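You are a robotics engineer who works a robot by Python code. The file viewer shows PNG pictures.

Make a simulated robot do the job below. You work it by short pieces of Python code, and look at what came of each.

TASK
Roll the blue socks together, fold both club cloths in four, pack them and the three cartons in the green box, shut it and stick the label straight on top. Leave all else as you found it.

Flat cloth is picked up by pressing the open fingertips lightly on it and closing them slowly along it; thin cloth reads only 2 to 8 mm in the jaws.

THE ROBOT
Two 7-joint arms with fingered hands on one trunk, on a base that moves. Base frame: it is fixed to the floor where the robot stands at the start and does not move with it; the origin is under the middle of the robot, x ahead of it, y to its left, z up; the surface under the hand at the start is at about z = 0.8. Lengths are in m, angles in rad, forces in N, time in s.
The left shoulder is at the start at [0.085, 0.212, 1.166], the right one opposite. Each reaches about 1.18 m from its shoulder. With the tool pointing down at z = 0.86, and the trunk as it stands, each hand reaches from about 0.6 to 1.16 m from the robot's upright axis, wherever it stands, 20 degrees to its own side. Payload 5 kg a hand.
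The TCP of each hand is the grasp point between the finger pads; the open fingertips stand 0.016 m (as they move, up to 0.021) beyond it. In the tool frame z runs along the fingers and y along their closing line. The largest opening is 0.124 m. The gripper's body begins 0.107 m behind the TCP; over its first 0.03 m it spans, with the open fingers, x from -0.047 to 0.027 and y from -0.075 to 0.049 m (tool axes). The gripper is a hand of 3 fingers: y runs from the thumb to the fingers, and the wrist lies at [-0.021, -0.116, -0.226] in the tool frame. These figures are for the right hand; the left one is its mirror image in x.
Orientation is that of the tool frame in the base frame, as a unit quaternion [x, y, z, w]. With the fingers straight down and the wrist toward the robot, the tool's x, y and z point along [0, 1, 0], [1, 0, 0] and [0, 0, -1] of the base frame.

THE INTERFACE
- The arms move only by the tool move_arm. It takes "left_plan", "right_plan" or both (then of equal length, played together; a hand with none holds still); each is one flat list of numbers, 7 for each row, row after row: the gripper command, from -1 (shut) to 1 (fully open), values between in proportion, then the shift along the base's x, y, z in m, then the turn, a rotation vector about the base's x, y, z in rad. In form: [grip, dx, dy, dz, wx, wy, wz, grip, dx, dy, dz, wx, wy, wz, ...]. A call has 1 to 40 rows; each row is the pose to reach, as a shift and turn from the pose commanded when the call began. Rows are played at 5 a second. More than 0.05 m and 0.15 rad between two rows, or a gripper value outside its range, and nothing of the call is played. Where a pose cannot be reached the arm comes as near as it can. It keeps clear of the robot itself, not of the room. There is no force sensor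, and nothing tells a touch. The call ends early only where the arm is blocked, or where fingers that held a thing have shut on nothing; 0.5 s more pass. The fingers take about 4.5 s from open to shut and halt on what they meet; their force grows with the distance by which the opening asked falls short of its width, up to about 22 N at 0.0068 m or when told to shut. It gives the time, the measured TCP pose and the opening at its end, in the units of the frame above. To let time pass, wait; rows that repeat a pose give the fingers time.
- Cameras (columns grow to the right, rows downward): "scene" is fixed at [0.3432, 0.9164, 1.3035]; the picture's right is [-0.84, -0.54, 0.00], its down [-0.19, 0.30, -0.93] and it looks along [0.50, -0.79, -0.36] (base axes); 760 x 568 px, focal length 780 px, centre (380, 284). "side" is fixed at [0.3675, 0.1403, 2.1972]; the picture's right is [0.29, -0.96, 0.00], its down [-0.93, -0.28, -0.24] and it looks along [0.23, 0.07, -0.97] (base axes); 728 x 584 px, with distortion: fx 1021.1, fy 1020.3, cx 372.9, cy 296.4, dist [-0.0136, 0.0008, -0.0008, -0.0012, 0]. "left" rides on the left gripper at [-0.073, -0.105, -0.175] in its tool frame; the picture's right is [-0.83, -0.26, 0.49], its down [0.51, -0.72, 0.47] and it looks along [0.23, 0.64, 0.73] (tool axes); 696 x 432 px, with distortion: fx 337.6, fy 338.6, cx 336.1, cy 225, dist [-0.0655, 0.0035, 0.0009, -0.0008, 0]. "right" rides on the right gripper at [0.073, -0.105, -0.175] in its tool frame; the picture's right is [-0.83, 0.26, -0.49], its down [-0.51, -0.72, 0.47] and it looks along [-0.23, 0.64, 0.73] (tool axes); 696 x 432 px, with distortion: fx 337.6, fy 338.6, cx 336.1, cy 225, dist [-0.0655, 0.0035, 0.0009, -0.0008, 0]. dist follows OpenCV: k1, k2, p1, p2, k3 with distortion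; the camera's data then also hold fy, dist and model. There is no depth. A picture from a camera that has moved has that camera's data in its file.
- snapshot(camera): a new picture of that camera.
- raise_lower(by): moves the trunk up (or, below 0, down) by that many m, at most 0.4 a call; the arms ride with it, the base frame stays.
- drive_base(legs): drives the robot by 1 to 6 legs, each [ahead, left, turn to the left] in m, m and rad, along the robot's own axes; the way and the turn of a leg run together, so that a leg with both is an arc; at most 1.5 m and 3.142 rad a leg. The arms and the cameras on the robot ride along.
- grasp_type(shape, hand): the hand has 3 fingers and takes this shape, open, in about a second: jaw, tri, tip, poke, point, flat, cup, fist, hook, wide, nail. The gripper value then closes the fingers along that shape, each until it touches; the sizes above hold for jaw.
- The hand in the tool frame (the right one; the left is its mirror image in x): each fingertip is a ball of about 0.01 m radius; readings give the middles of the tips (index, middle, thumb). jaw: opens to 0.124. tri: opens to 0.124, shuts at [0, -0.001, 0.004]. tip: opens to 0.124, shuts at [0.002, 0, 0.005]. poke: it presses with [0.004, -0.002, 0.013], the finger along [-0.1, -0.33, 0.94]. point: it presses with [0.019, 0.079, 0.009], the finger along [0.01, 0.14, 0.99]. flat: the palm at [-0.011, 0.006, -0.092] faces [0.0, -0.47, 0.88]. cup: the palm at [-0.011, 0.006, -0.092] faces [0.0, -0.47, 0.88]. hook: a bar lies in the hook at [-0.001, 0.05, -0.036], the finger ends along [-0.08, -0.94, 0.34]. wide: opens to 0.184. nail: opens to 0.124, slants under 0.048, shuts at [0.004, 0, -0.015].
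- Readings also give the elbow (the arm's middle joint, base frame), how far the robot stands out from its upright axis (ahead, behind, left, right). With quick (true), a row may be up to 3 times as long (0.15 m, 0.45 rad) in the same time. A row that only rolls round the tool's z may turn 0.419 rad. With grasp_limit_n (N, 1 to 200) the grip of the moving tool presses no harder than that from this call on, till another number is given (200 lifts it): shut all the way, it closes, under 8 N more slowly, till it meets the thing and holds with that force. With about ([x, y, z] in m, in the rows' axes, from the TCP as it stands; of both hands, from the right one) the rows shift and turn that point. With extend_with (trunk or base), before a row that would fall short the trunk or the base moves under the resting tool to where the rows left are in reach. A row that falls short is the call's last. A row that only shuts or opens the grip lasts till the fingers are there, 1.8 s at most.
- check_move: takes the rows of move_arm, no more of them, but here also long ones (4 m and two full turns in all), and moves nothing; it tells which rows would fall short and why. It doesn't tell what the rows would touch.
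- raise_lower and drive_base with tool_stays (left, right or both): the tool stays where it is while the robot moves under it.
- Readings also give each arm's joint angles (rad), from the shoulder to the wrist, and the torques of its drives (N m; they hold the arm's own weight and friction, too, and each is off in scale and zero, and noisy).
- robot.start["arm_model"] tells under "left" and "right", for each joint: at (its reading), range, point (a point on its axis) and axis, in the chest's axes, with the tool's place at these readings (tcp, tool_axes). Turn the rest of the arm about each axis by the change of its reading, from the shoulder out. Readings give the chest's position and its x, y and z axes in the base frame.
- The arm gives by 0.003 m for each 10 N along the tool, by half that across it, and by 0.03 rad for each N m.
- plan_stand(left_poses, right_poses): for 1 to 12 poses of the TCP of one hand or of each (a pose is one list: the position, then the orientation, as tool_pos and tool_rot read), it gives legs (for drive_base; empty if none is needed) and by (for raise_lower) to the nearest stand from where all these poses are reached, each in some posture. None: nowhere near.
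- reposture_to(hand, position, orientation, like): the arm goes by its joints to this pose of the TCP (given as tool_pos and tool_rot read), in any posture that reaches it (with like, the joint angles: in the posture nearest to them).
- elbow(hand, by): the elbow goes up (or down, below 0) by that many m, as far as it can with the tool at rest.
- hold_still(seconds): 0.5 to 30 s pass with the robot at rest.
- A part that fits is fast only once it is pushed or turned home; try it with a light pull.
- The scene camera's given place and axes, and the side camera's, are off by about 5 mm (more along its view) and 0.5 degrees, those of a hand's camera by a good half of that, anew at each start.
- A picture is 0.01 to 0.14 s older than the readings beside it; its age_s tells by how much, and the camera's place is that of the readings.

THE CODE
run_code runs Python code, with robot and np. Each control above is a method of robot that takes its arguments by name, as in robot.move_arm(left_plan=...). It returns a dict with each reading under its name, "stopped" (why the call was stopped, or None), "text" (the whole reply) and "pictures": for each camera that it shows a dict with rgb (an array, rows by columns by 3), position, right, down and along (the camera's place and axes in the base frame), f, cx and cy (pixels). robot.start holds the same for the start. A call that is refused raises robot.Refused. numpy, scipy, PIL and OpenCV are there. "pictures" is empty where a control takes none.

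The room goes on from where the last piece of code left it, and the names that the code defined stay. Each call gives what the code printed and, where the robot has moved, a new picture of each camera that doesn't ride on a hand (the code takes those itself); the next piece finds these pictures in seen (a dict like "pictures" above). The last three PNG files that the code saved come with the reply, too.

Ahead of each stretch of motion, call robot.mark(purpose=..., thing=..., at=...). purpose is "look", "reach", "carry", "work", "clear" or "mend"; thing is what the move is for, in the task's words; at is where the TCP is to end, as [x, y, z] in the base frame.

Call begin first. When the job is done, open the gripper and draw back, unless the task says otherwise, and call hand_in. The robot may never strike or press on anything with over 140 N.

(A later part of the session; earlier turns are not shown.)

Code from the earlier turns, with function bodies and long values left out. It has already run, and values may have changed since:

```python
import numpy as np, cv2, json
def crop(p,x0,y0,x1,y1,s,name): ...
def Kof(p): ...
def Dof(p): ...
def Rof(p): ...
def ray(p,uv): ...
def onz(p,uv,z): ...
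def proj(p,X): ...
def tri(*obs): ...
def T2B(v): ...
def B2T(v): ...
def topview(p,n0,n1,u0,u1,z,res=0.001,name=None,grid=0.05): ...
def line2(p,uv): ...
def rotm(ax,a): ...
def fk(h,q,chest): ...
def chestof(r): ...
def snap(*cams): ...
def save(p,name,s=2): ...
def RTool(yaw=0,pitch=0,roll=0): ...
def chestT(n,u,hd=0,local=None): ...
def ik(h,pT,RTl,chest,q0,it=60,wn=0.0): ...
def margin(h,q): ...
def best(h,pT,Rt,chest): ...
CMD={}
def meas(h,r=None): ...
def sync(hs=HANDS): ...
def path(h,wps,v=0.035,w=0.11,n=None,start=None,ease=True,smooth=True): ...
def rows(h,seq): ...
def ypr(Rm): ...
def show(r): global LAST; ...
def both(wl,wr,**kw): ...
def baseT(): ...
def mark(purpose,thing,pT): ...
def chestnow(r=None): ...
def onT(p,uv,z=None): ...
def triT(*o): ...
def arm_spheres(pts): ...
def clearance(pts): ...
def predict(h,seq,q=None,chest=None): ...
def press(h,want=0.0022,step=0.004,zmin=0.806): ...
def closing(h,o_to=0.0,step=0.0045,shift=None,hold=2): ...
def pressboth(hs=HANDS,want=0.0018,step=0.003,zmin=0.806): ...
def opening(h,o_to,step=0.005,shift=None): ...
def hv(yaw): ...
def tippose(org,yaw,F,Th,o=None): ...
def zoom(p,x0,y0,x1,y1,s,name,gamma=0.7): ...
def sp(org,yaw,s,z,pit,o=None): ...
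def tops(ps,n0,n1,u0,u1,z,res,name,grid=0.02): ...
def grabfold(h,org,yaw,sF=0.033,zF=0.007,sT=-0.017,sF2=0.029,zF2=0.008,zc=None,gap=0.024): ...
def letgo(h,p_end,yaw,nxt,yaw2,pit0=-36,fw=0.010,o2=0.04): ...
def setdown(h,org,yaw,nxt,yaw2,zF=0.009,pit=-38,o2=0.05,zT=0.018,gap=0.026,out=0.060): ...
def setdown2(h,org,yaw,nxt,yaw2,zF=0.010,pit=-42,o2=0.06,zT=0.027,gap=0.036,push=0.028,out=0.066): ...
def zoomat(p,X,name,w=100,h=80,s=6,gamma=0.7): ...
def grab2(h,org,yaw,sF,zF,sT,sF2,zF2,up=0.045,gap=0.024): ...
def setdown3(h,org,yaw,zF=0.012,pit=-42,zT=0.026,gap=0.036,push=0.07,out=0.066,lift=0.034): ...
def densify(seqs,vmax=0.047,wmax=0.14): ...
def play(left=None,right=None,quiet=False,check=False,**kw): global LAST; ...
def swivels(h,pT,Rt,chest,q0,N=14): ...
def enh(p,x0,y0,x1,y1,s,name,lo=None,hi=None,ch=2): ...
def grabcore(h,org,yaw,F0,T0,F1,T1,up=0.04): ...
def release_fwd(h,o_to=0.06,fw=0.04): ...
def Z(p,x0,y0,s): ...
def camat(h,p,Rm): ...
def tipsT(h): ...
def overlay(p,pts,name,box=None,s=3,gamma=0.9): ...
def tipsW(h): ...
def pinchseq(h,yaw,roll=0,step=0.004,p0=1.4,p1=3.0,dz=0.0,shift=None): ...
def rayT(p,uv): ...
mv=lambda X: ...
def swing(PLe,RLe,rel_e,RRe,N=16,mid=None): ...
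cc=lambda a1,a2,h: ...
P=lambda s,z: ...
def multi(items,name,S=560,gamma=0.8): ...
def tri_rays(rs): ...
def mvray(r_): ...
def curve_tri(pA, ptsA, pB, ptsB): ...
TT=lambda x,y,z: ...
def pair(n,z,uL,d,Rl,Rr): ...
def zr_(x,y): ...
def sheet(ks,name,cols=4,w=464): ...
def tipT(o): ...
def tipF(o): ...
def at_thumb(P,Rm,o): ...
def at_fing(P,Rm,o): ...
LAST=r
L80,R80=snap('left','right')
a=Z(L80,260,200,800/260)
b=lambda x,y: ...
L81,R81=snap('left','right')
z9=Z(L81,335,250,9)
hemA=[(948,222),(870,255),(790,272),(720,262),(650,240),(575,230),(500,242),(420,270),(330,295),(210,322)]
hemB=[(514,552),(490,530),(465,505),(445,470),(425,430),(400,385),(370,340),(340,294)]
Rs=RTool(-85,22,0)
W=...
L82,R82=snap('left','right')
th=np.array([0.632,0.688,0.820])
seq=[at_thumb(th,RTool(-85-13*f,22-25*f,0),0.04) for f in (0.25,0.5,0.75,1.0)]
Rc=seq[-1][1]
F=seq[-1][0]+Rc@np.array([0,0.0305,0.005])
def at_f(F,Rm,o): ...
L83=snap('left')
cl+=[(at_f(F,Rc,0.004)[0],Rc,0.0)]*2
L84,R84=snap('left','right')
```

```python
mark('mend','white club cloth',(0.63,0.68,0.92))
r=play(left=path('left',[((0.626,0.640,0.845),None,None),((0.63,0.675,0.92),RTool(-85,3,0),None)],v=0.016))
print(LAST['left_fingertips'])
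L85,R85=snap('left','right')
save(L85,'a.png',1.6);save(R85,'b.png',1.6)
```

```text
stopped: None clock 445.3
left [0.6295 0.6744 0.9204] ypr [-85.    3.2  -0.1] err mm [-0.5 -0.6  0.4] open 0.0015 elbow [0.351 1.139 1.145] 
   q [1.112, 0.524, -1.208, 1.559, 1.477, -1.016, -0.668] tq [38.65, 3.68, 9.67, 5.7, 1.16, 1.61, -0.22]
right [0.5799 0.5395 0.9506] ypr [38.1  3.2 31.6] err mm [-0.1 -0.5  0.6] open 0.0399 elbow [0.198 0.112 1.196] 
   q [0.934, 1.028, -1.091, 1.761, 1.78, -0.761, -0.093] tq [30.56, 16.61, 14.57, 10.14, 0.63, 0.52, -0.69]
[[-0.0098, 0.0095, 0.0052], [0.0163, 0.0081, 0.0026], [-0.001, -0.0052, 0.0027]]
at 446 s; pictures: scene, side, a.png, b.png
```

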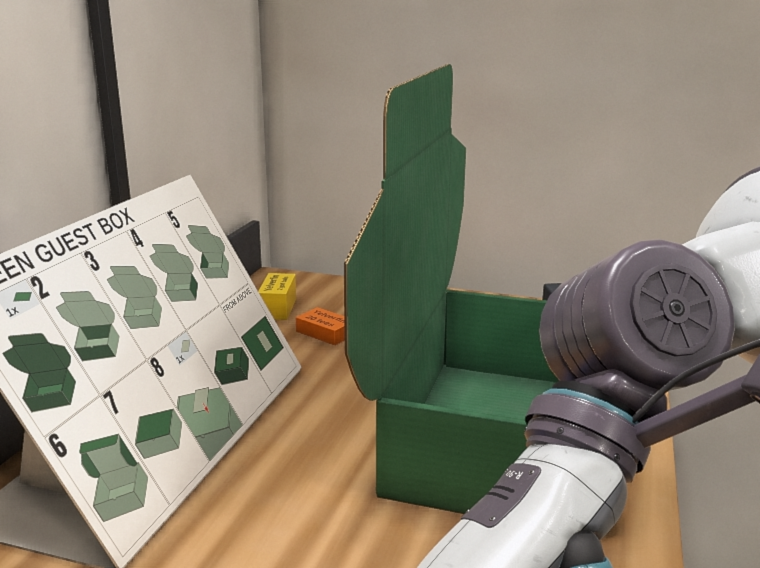

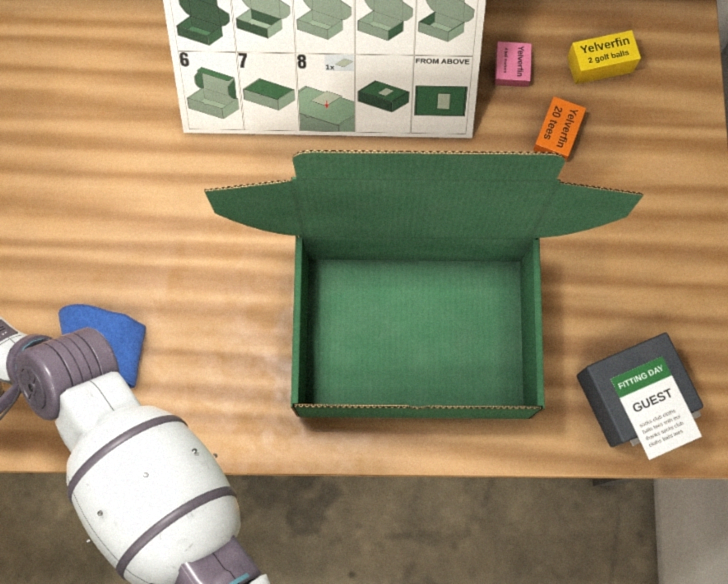

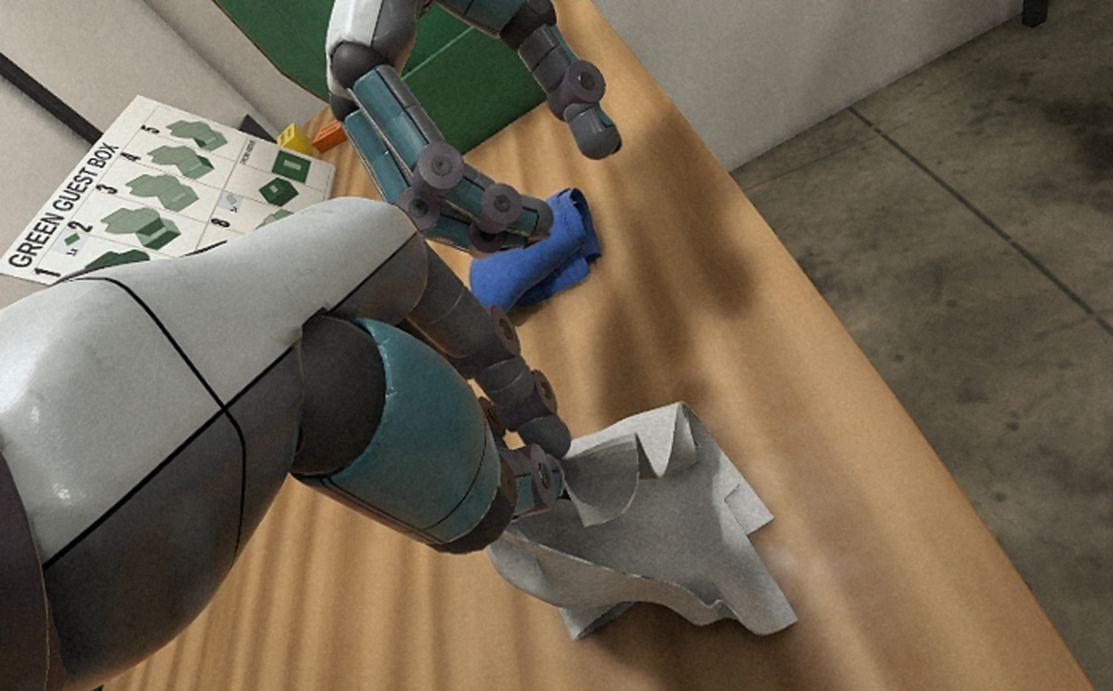

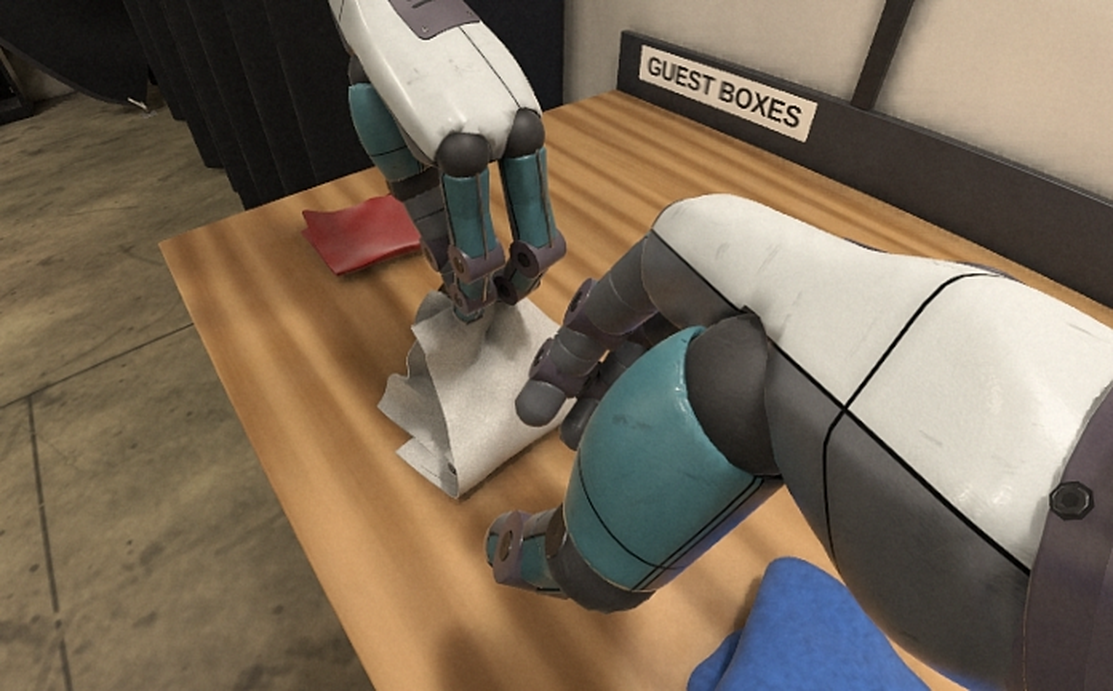

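```python
sl=path('left',[((0.62,0.74,1.02),RTool(-78,8,0),None),((0.61,0.80,1.125),RTool(-70,15,0),None)],v=0.025)
predict('left',sl)
mark('mend','white club cloth',(0.61,0.80,1.125))
r=play(left=sl)
print(LAST['left_fingertips'])
L86,R86=snap('left','right')
save(L86,'a.png',1.6);save(R86,'b.png',1.6)
```

```text
left q [ 1.15  0.89 -0.98  1.91  1.61 -0.95 -0.4 ] elbow [0.273 1.281 1.219] err 0.0003 margin 0.6 {}
stopped: None clock 448.4
left [0.6102 0.7998 1.1248] ypr [-70.1  15.2   0.1] err mm [ 0.2 -0.2 -0.2] open 0.0012 elbow [0.273 1.281 1.218] 
   q [1.143, 0.887, -0.979, 1.916, 1.606, -0.949, -0.403] tq [34.27, 8.31, 11.13, 3.13, 0.77, 2.22, -0.11]
right [0.5798 0.5395 0.9505] ypr [38.1  3.2 31.6] err mm [-0.2 -0.5  0.5] open 0.0399 elbow [0.198 0.112 1.196] 
   q [0.935, 1.03, -1.091, 1.761, 1.78, -0.761, -0.093] tq [29.6, 16.94, 14.98, 10.19, 0.6, 0.56, -0.67]
[[-0.0098, 0.0095, 0.0052], [0.0163, 0.0081, 0.0026], [-0.0003, -0.005, 0.002]]
at 449 s; pictures: scene, side, a.png, b.png
```

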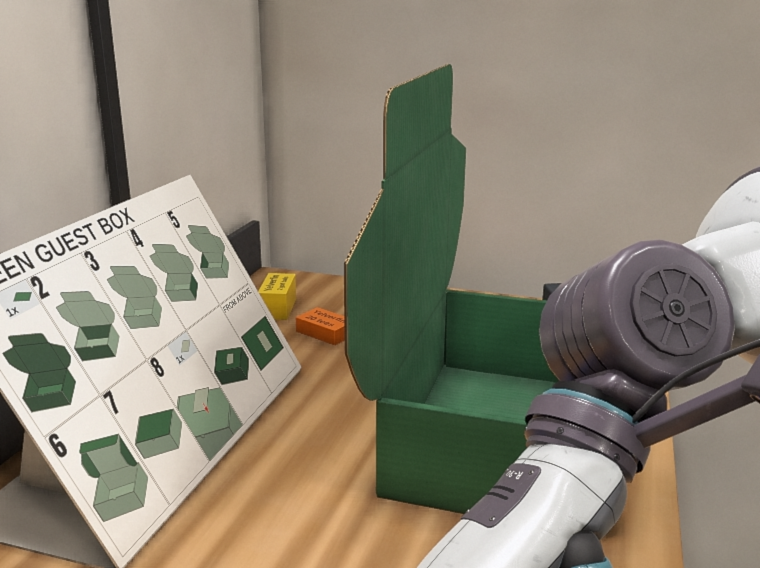

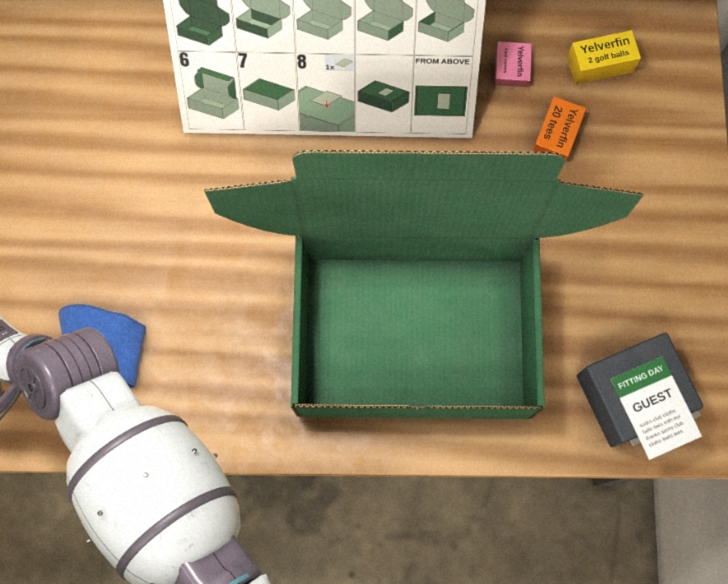

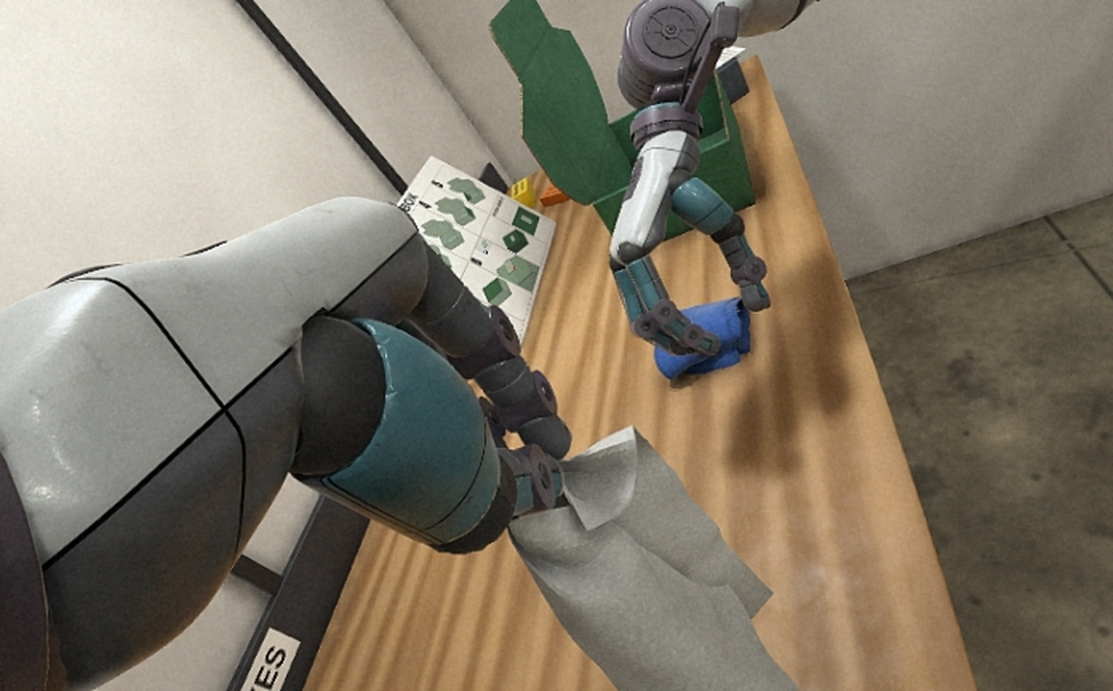

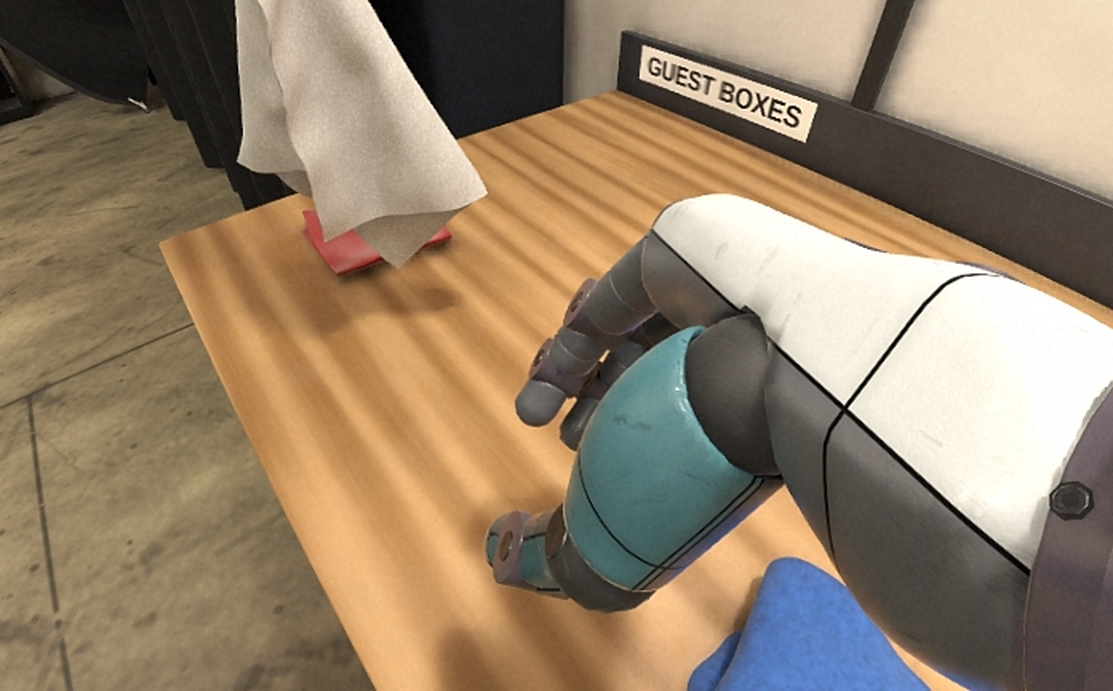

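```python
a=Z(L86,0,0,1.6);b=Z(R86,0,0,1.6)
print('B',triT(a(772,594),b(325,242)))
zoom(R86,130,0,330,190,5,'a.png',1.2);zoom(L86,330,250,520,432,5,'b.png',1.1)
print(B2T(R86['position']))
```

```text
B (array([0.5768, 0.776 , 0.9348]), [0.0056, 0.0056])
[0.505  0.4479 1.1342]
at 449 s; pictures: a.png, b.png
```

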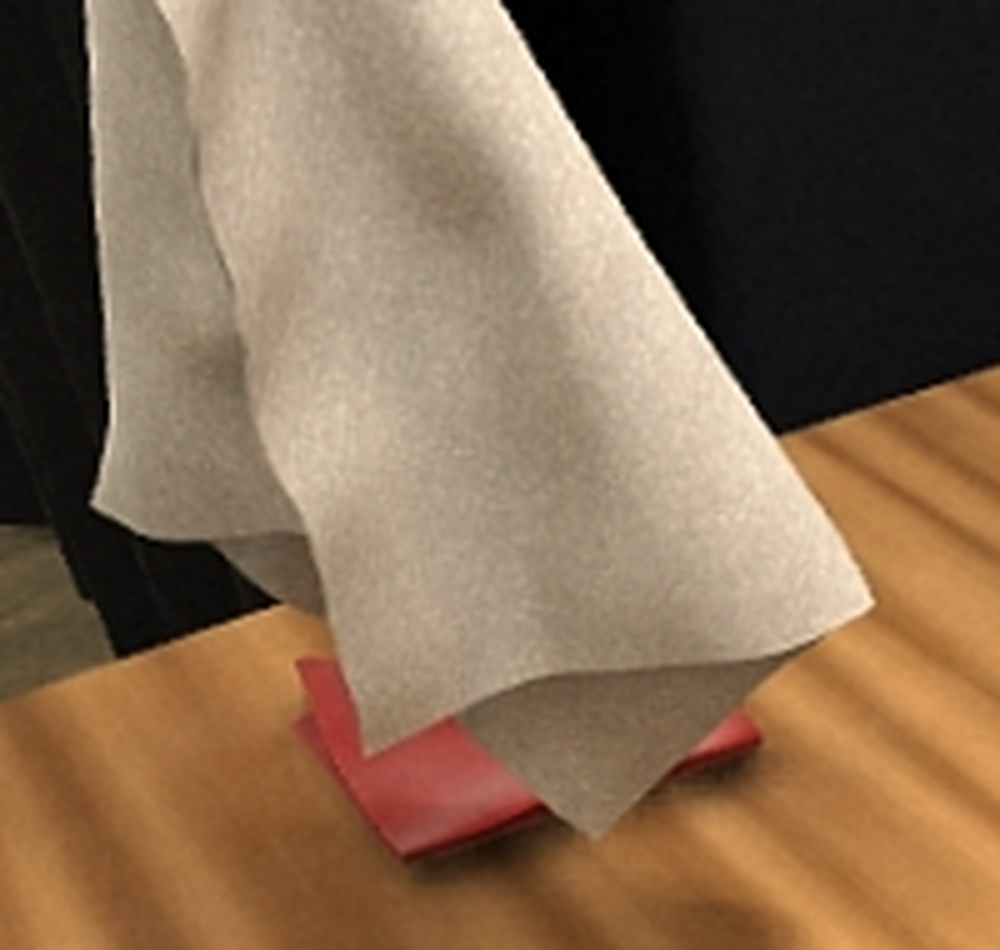

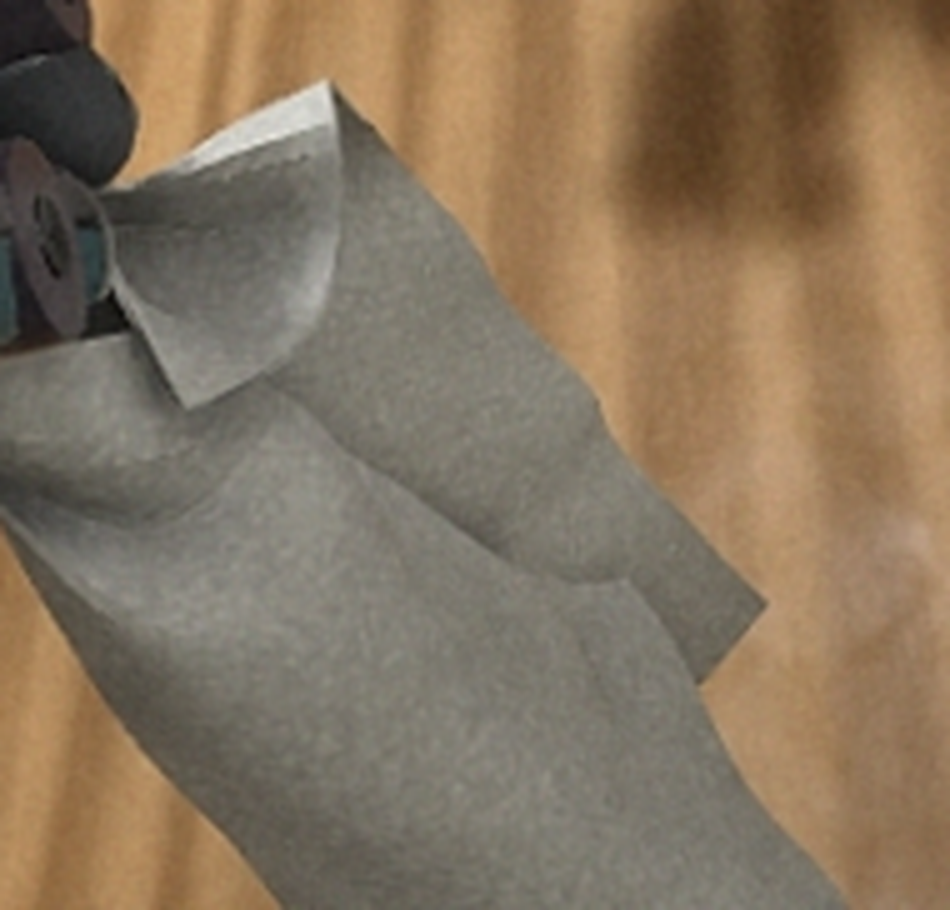

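```python
a=Z(L86,330,250,5);b=Z(R86,130,0,5)
print(triT(a(767,603),b(367,756)))
for X,e,q in curve_tri(a,[(735,642),(700,683)],b,[(367,756),(455,715),(540,675),(700,665)]): print('bottom',np.round(X,4),round(e,4),q)
for X,e,q in curve_tri(b,[(345,680),(320,590),(305,520),(262,440),(240,330),(205,220),(188,70)],a,[(767,603),(680,512),(610,435),(598,400),(510,305),(455,220),(375,128),(330,82)]): print('hem',np.round(X,4),round(e,4),q)
PL=meas('left')[0];print(PL)
```

```text
(array([0.5764, 0.7753, 0.9353]), [0.006, 0.006])
bottom [0.5808 0.7815 0.9322] 0.003 [367. 756.]
bottom [0.5859 0.788  0.929 ] 0.0001 [370.0345 754.5862]
hem [0.5804 0.7656 0.9601] 0.0001 [667.931  498.7241]
hem [0.5811 0.7661 0.9793] 0.0001 [629.3103 456.2414]
hem [0.5815 0.7623 0.9949] 0.0 [594.9655 396.7241]
hem [0.5794 0.7669 1.0093] 0.0001 [579.7931 380.3448]
hem [0.5813 0.7661 1.0287] 0.0 [525.1724 321.3793]
hem [0.581  0.7661 1.047 ] 0.0001 [483.4483 263.9655]
hem [0.584  0.7613 1.07  ] 0.0001 [405.3448 162.8966]
[0.6102 0.7998 1.1248]
at 449 s; pictures: none, as the robot has not moved
```

```python
for zB in (0.92,0.935):
  for dz in (-0.01,-0.005,0,0.005,0.01):
    dl=onT(*a(700,683),zB+dz)-onT(*a(767,603),zB);dr=onT(*b(455,715),zB+dz)-onT(*b(367,756),zB)
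    print(zB,dz,np.round(dl,3),round(np.degrees(np.arctan2(dl[1],dl[0]))),np.round(dr,3),round(np.degrees(np.arctan2(dr[1],dr[0]))))
  print(onT(*a(767,603),zB),onT(*b(367,756),zB))
```

```text
0.92 -0.01 [ 0.017  0.011 -0.01 ] 32 [ 0.028  0.02  -0.01 ] 35
0.92 -0.005 [ 0.016  0.013 -0.005] 39 [ 0.026  0.011 -0.005] 24
0.92 0 [ 0.014  0.015 -0.   ] 45 [0.023 0.003 0.   ] 8
0.92 0.005 [0.013 0.016 0.005] 52 [ 0.021 -0.005  0.005] -14
0.92 0.01 [0.012 0.018 0.01 ] 58 [ 0.018 -0.014  0.01 ] -36
[0.5739 0.77   0.92  ] [0.5888 0.8029 0.92  ]
0.935 -0.01 [ 0.017  0.01  -0.01 ] 32 [ 0.027  0.02  -0.01 ] 36
0.935 -0.005 [ 0.015  0.012 -0.005] 39 [ 0.024  0.011 -0.005] 25
0.935 0 [0.014 0.014 0.   ] 45 [0.022 0.003 0.   ] 8
0.935 0.005 [0.012 0.016 0.005] 52 [ 0.019 -0.005  0.005] -16
0.935 0.01 [0.011 0.018 0.01 ] 58 [ 0.017 -0.014  0.01 ] -39
[0.5704 0.7763 0.935 ] [0.5829 0.778  0.935 ]
at 449 s; pictures: none, as the robot has not moved
```

```python
Rg=RTool(-7,0,85)
G=np.array([0.612,0.778,0.948]);pre=G-0.075*Rg[:,2]
pl=both([((0.61,0.80,1.125),RTool(-20,15,0),None)],[((0.59,0.61,0.95),RTool(15,2,60),0.04),(pre,Rg,0.04)],v=0.03,w=0.09)
predict('left',pl['left']);predict('right',pl['right']);print(len(pl['left']))
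mark('mend','white club cloth',G)
r=play(**pl)
R87,L87=snap('right','left')
save(L87,'a.png',1.6);save(R87,'b.png',1.6)
```

```text
left q [ 1.08  0.83 -0.99  2.21  0.61 -1.26  0.86] elbow [0.276 1.263 1.189] err 0.0 margin 0.3 {}
right q [ 0.4   0.68 -0.75  1.79  2.18 -0.08  0.01] elbow [0.115 0.221 1.009] err 0.0003 margin 0.69 {'table': 0.084}
16
stopped: None clock 453.4
left [0.6103 0.7995 1.1252] ypr [-20.2  15.    0.2] err mm [ 0.3 -0.5  0.2] open 0.0012 elbow [0.277 1.264 1.192] 
   q [1.089, 0.838, -0.998, 2.215, 0.609, -1.258, 0.864] tq [32.19, 7.31, 9.55, 3.8, -1.3, 1.74, -0.3]
right [0.6027 0.7034 0.955 ] ypr [-7.8 -0.8 84.8] err mm [-0.2 -0.4  0.5] open 0.0399 elbow [0.116 0.219 1.011] 
   q [0.405, 0.691, -0.761, 1.792, 2.138, -0.077, 0.052] tq [23.25, 12.39, 9.28, 16.31, -0.1, -0.24, -0.83]
at 454 s; pictures: scene, side, a.png, b.png
```

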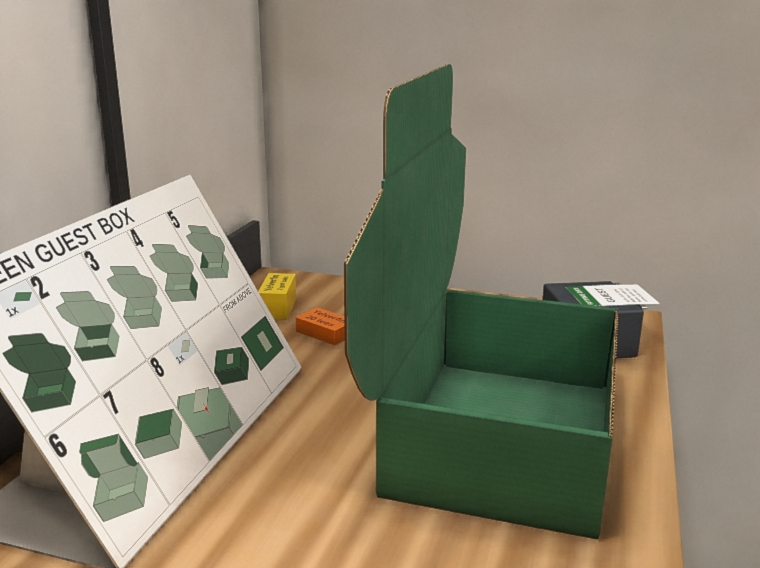

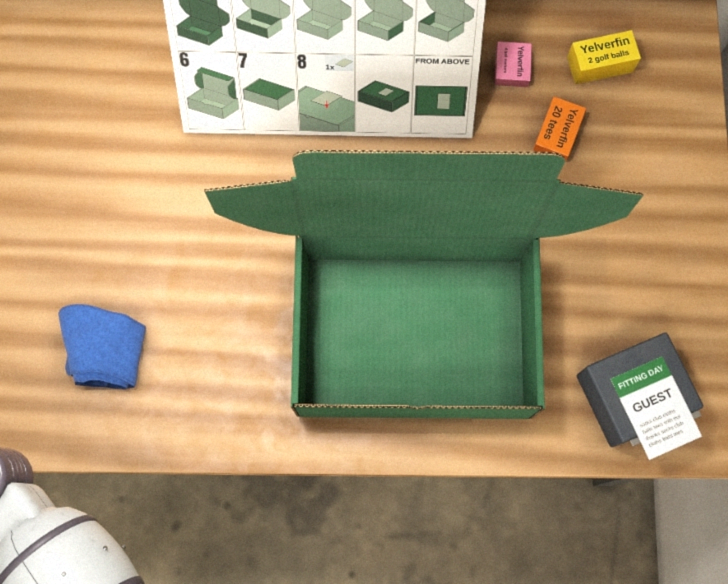

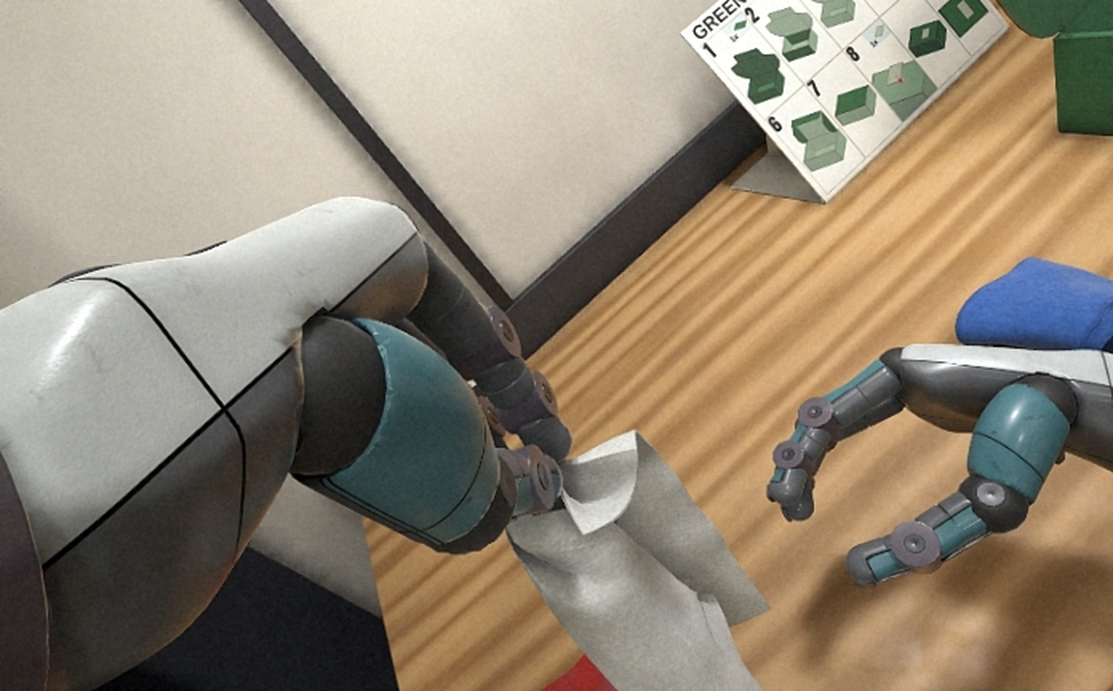

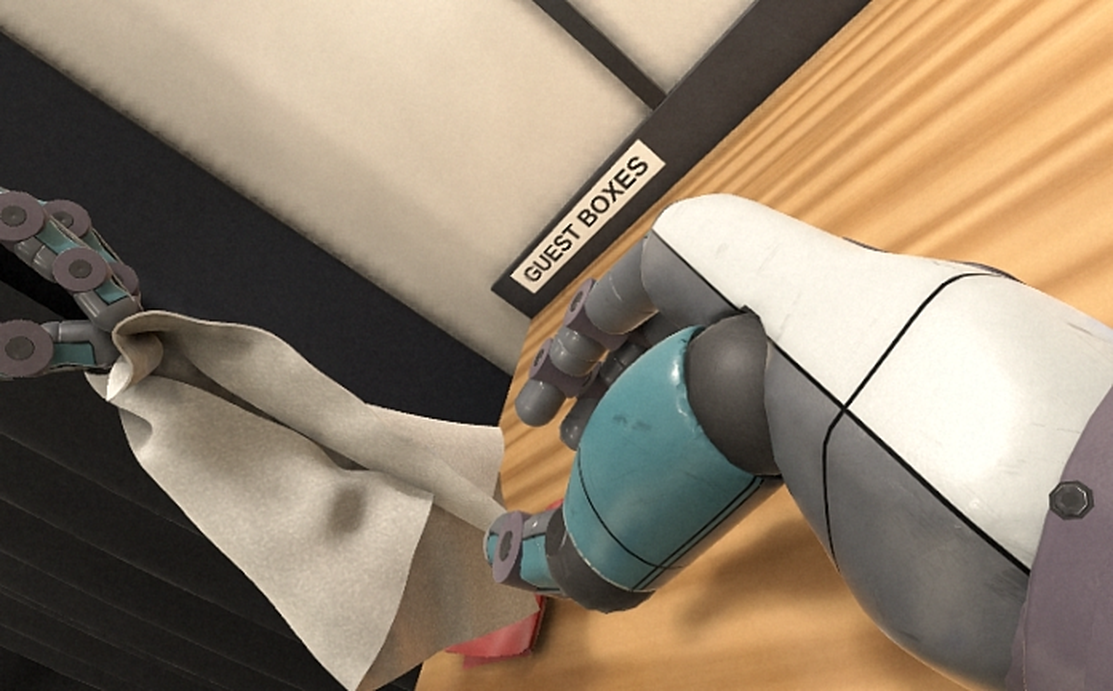

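```python
R87,L87=snap('right','left')
zoom(R87,200,230,360,400,6,'a.png',1.2);zoom(L87,400,280,570,432,6,'b.png',1.1)
tp=tipsW('right');print(np.round(tp,4),[np.round((np.array(proj(L87,T2B(t)))+0.5-[400,280])*6) for t in tp])
```

```text
[[0.6318 0.7054 0.9627]
 [0.6329 0.7033 0.9386]
 [0.5734 0.7104 0.9549]] [array([531., 141.]), array([574., 201.]), array([830., 417.])]
at 454 s; pictures: a.png, b.png
```

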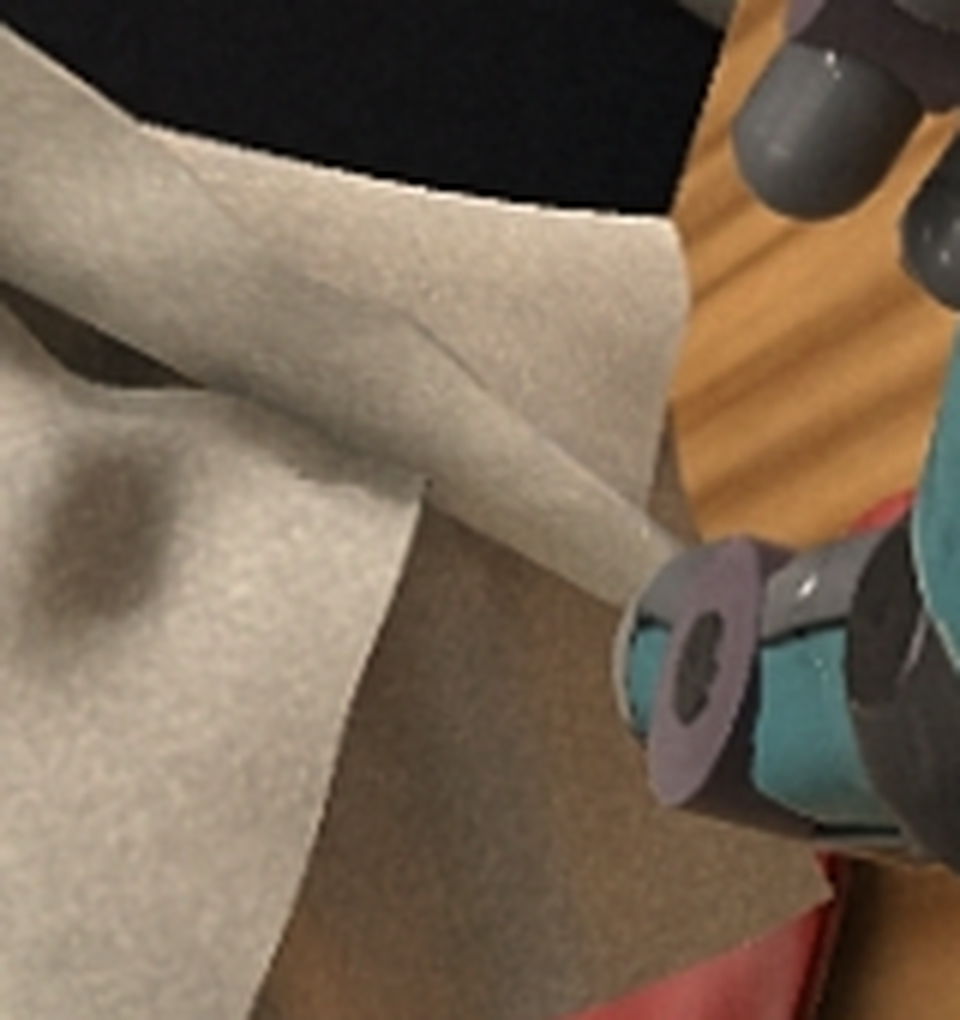

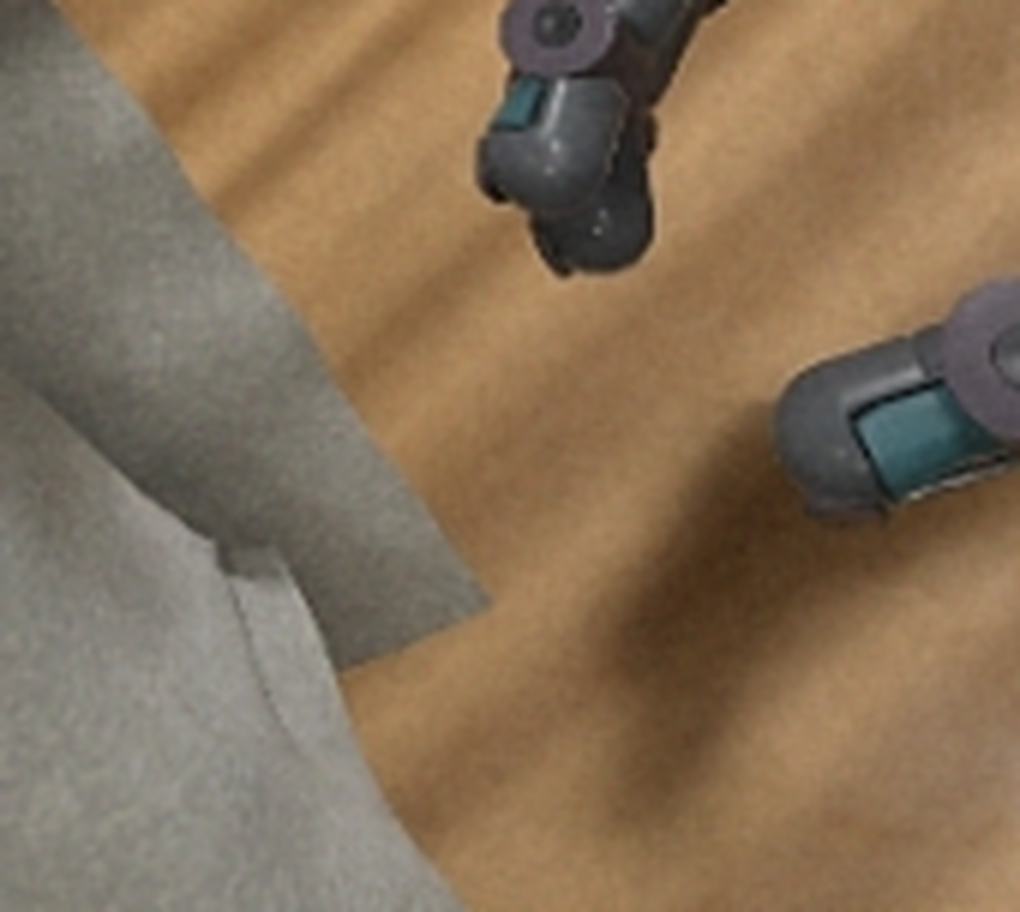

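```python
a=Z(L87,400,280,6);b=Z(R87,200,230,6)
for X,e,q in curve_tri(a,[(493,604),(440,530),(370,430),(300,320),(225,235),(140,110),(60,5)],b,[(0,22),(140,122),(230,210),(300,280),(405,315),(520,420),(680,555),(800,655)]): print('hem',np.round(X,4),round(e,4),np.round(q),round(np.linalg.norm(X-meas('left')[0]),3))
for z in (0.915,0.925,0.935): print(onT(*a(493,604),z),onT(*a(345,670),z-0.008))
print('D?',triT(b(428,480),a(275,548)),triT(b(428,480),a(215,542)))
```

```text
hem [0.6059 0.7603 0.9193] 0.0013 [800. 655.] 0.21
hem [0.6101 0.7594 0.938 ] 0.0001 [697. 569.] 0.191
hem [0.6147 0.7578 0.9655] 0.0001 [537. 434.] 0.165
hem [0.6159 0.7559 0.9981] 0.0 [325. 288.] 0.135
hem [0.6205 0.7562 1.0185] 0.0 [193. 174.] 0.116
hem [0.6235 0.7546 1.0467] 0.0 [ 0. 22.] 0.091
hem [0.6322 0.756  1.0519] 0.0081 [ 0. 22.] 0.088
[0.6065 0.7605 0.915 ] [0.6196 0.7858 0.907 ]
[0.6019 0.7611 0.925 ] [0.6148 0.7857 0.917 ]
[0.5974 0.7617 0.935 ] [0.6101 0.7856 0.927 ]
D? (array([0.6125, 0.78  , 0.9686]), [0.0021, 0.0021]) (array([0.6186, 0.7867, 0.9671]), [0.0001, 0.0001])
at 454 s; pictures: none, as the robot has not moved
```

```python
Rg=RTool(-18,0,85)
G=np.array([0.6165,0.7755,0.940])
mark('mend','white club cloth',G)
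seq=path('right',[(G-0.04*Rg[:,2],Rg,0.034),(G,Rg,0.034)],v=0.016)
predict('right',seq)
play(right=seq,quiet=True)
R88,L88=snap('right','left')
multi([(R88,(230,200,400,380)),(L88,(400,280,570,432))],'a.png',S=800,gamma=1.1)
```

```text
right q [ 0.51  0.61 -1.    1.79  2.2   0.32 -0.02] elbow [0.159 0.256 1.001] err 0.0003 margin 0.66 {'table': 0.075}
at 456 s; pictures: scene, side, a.png
```

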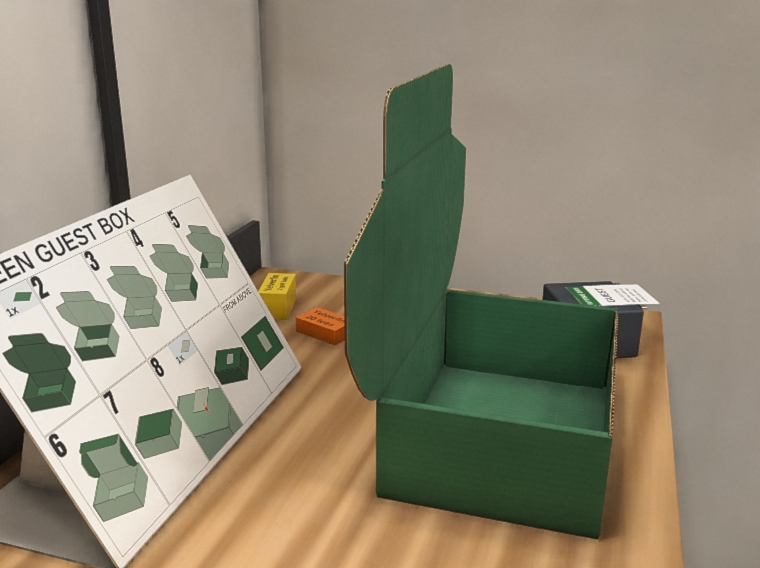

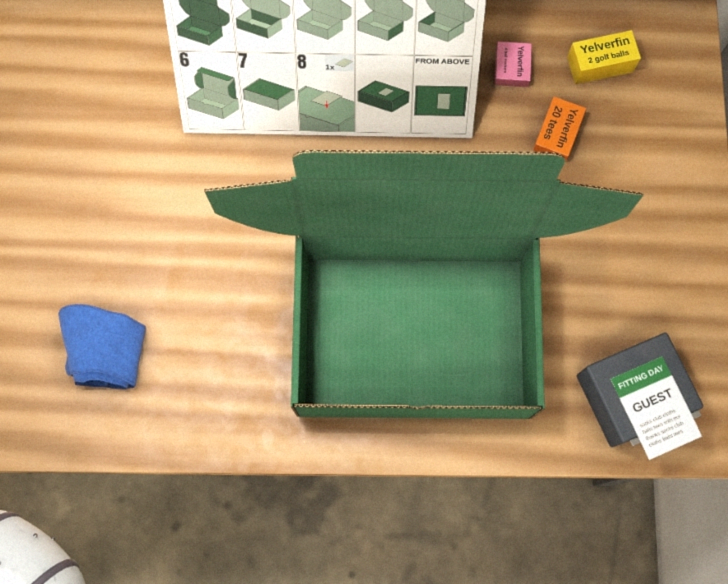

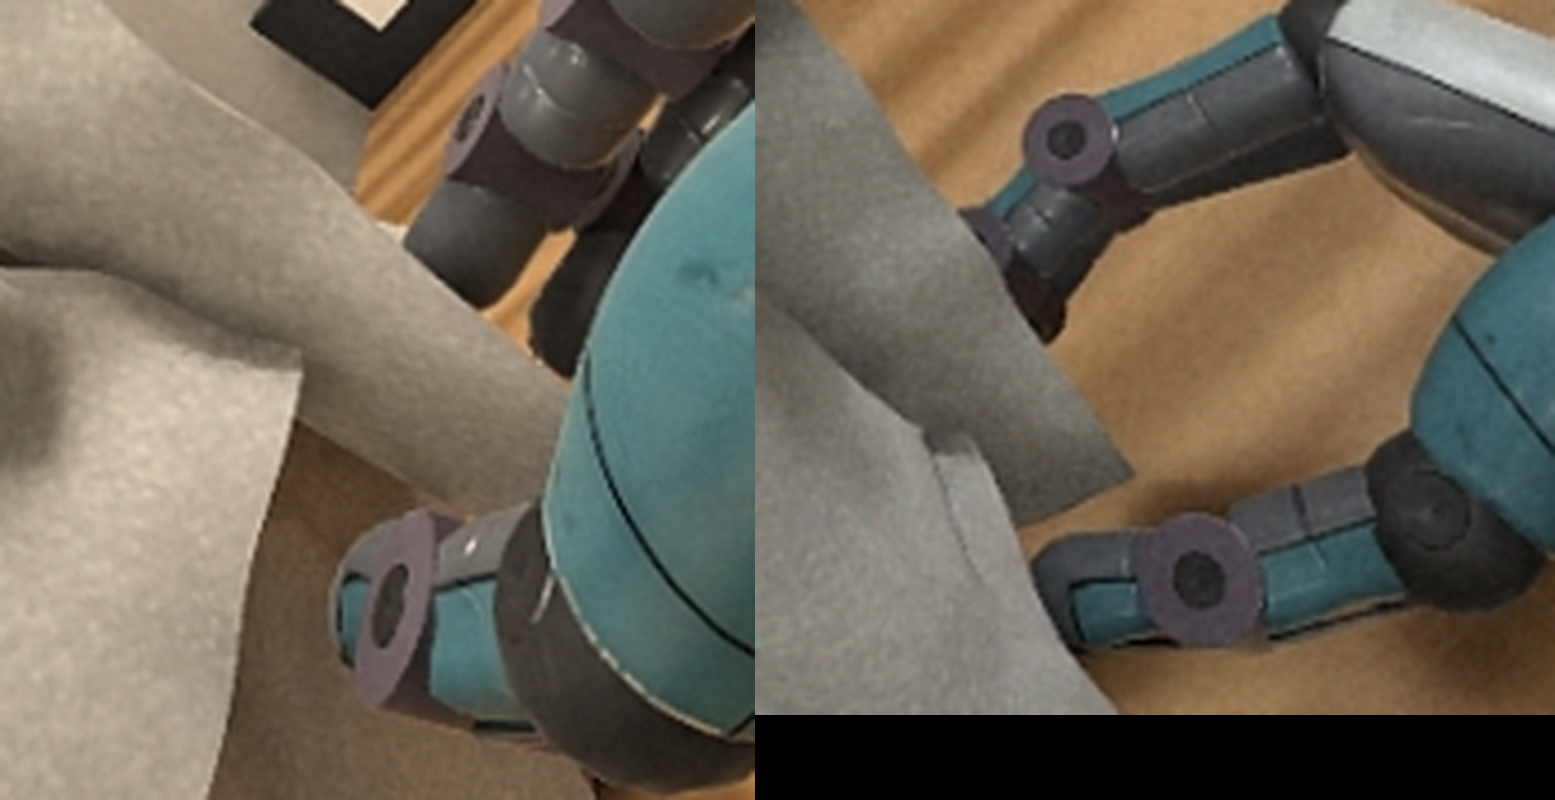

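```python
play(right=[(G,Rg,0.0)]*3,quiet=True);print(LAST['right_fingertips'],LAST['right_opening'])
pl=swing((0.555,0.765,1.07),RTool(-50,10,0),np.array([0,-0.181,0.014]),RTool(3,8,0),N=17)
predict('left',pl['left']);predict('right',pl['right'])
mark('mend','white club cloth',(0.555,0.584,1.084))
r=play(**pl)
R89,L89=snap('right','left');save(L89,'a.png',1.6);save(R89,'b.png',1.6);print(LAST['right_fingertips'],LAST['left_fingertips'])
```

```text
[[0.004, 0.0058, 0.0058], [-0.0158, 0.0024, 0.0051], [-0.0024, -0.0096, 0.0039]] 0.0
left q [ 1.1   0.89 -1.1   2.16  1.   -0.97  0.33] elbow [0.264 1.28  1.202] err 0.0003 margin 0.3 {}
right q [ 2.02  0.97 -2.55  2.38  2.84  1.02 -0.92] elbow [0.274 0.123 1.436] err 0.1406 margin 0.02 {'table': 0.084}
stopped: None clock 461.8
left [0.5773 0.7783 1.0917] ypr [-38.1  11.8   0.3] err mm [22.3 13.3 21.7] open 0.0012 elbow [0.264 1.277 1.197] 
   q [1.082, 0.88, -1.045, 2.194, 0.829, -1.063, 0.571] tq [30.5, 7.78, 10.54, 4.88, -0.62, 2.11, -0.07]
right [0.5844 0.6293 0.9894] ypr [-1.  11.2 38.6] err mm [ 29.4  45.3 -94.6] open 0.0 elbow [0.343 0.189 1.445] 
   q [1.984, 0.764, -2.56, 2.157, 2.859, 0.75, -0.185] tq [32.19, -5.76, 9.99, 5.37, -1.13, 0.4, -0.7]
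[[0.0041, 0.0079, 0.0061], [-0.015, -0.0007, 0.003], [0.0019, -0.0089, 0.0043]] [[-0.0103, 0.0087, 0.0045], [0.0163, 0.0081, 0.0026], [-0.0001, -0.0037, 0.0023]]
at 463 s; pictures: scene, side, a.png, b.png
```

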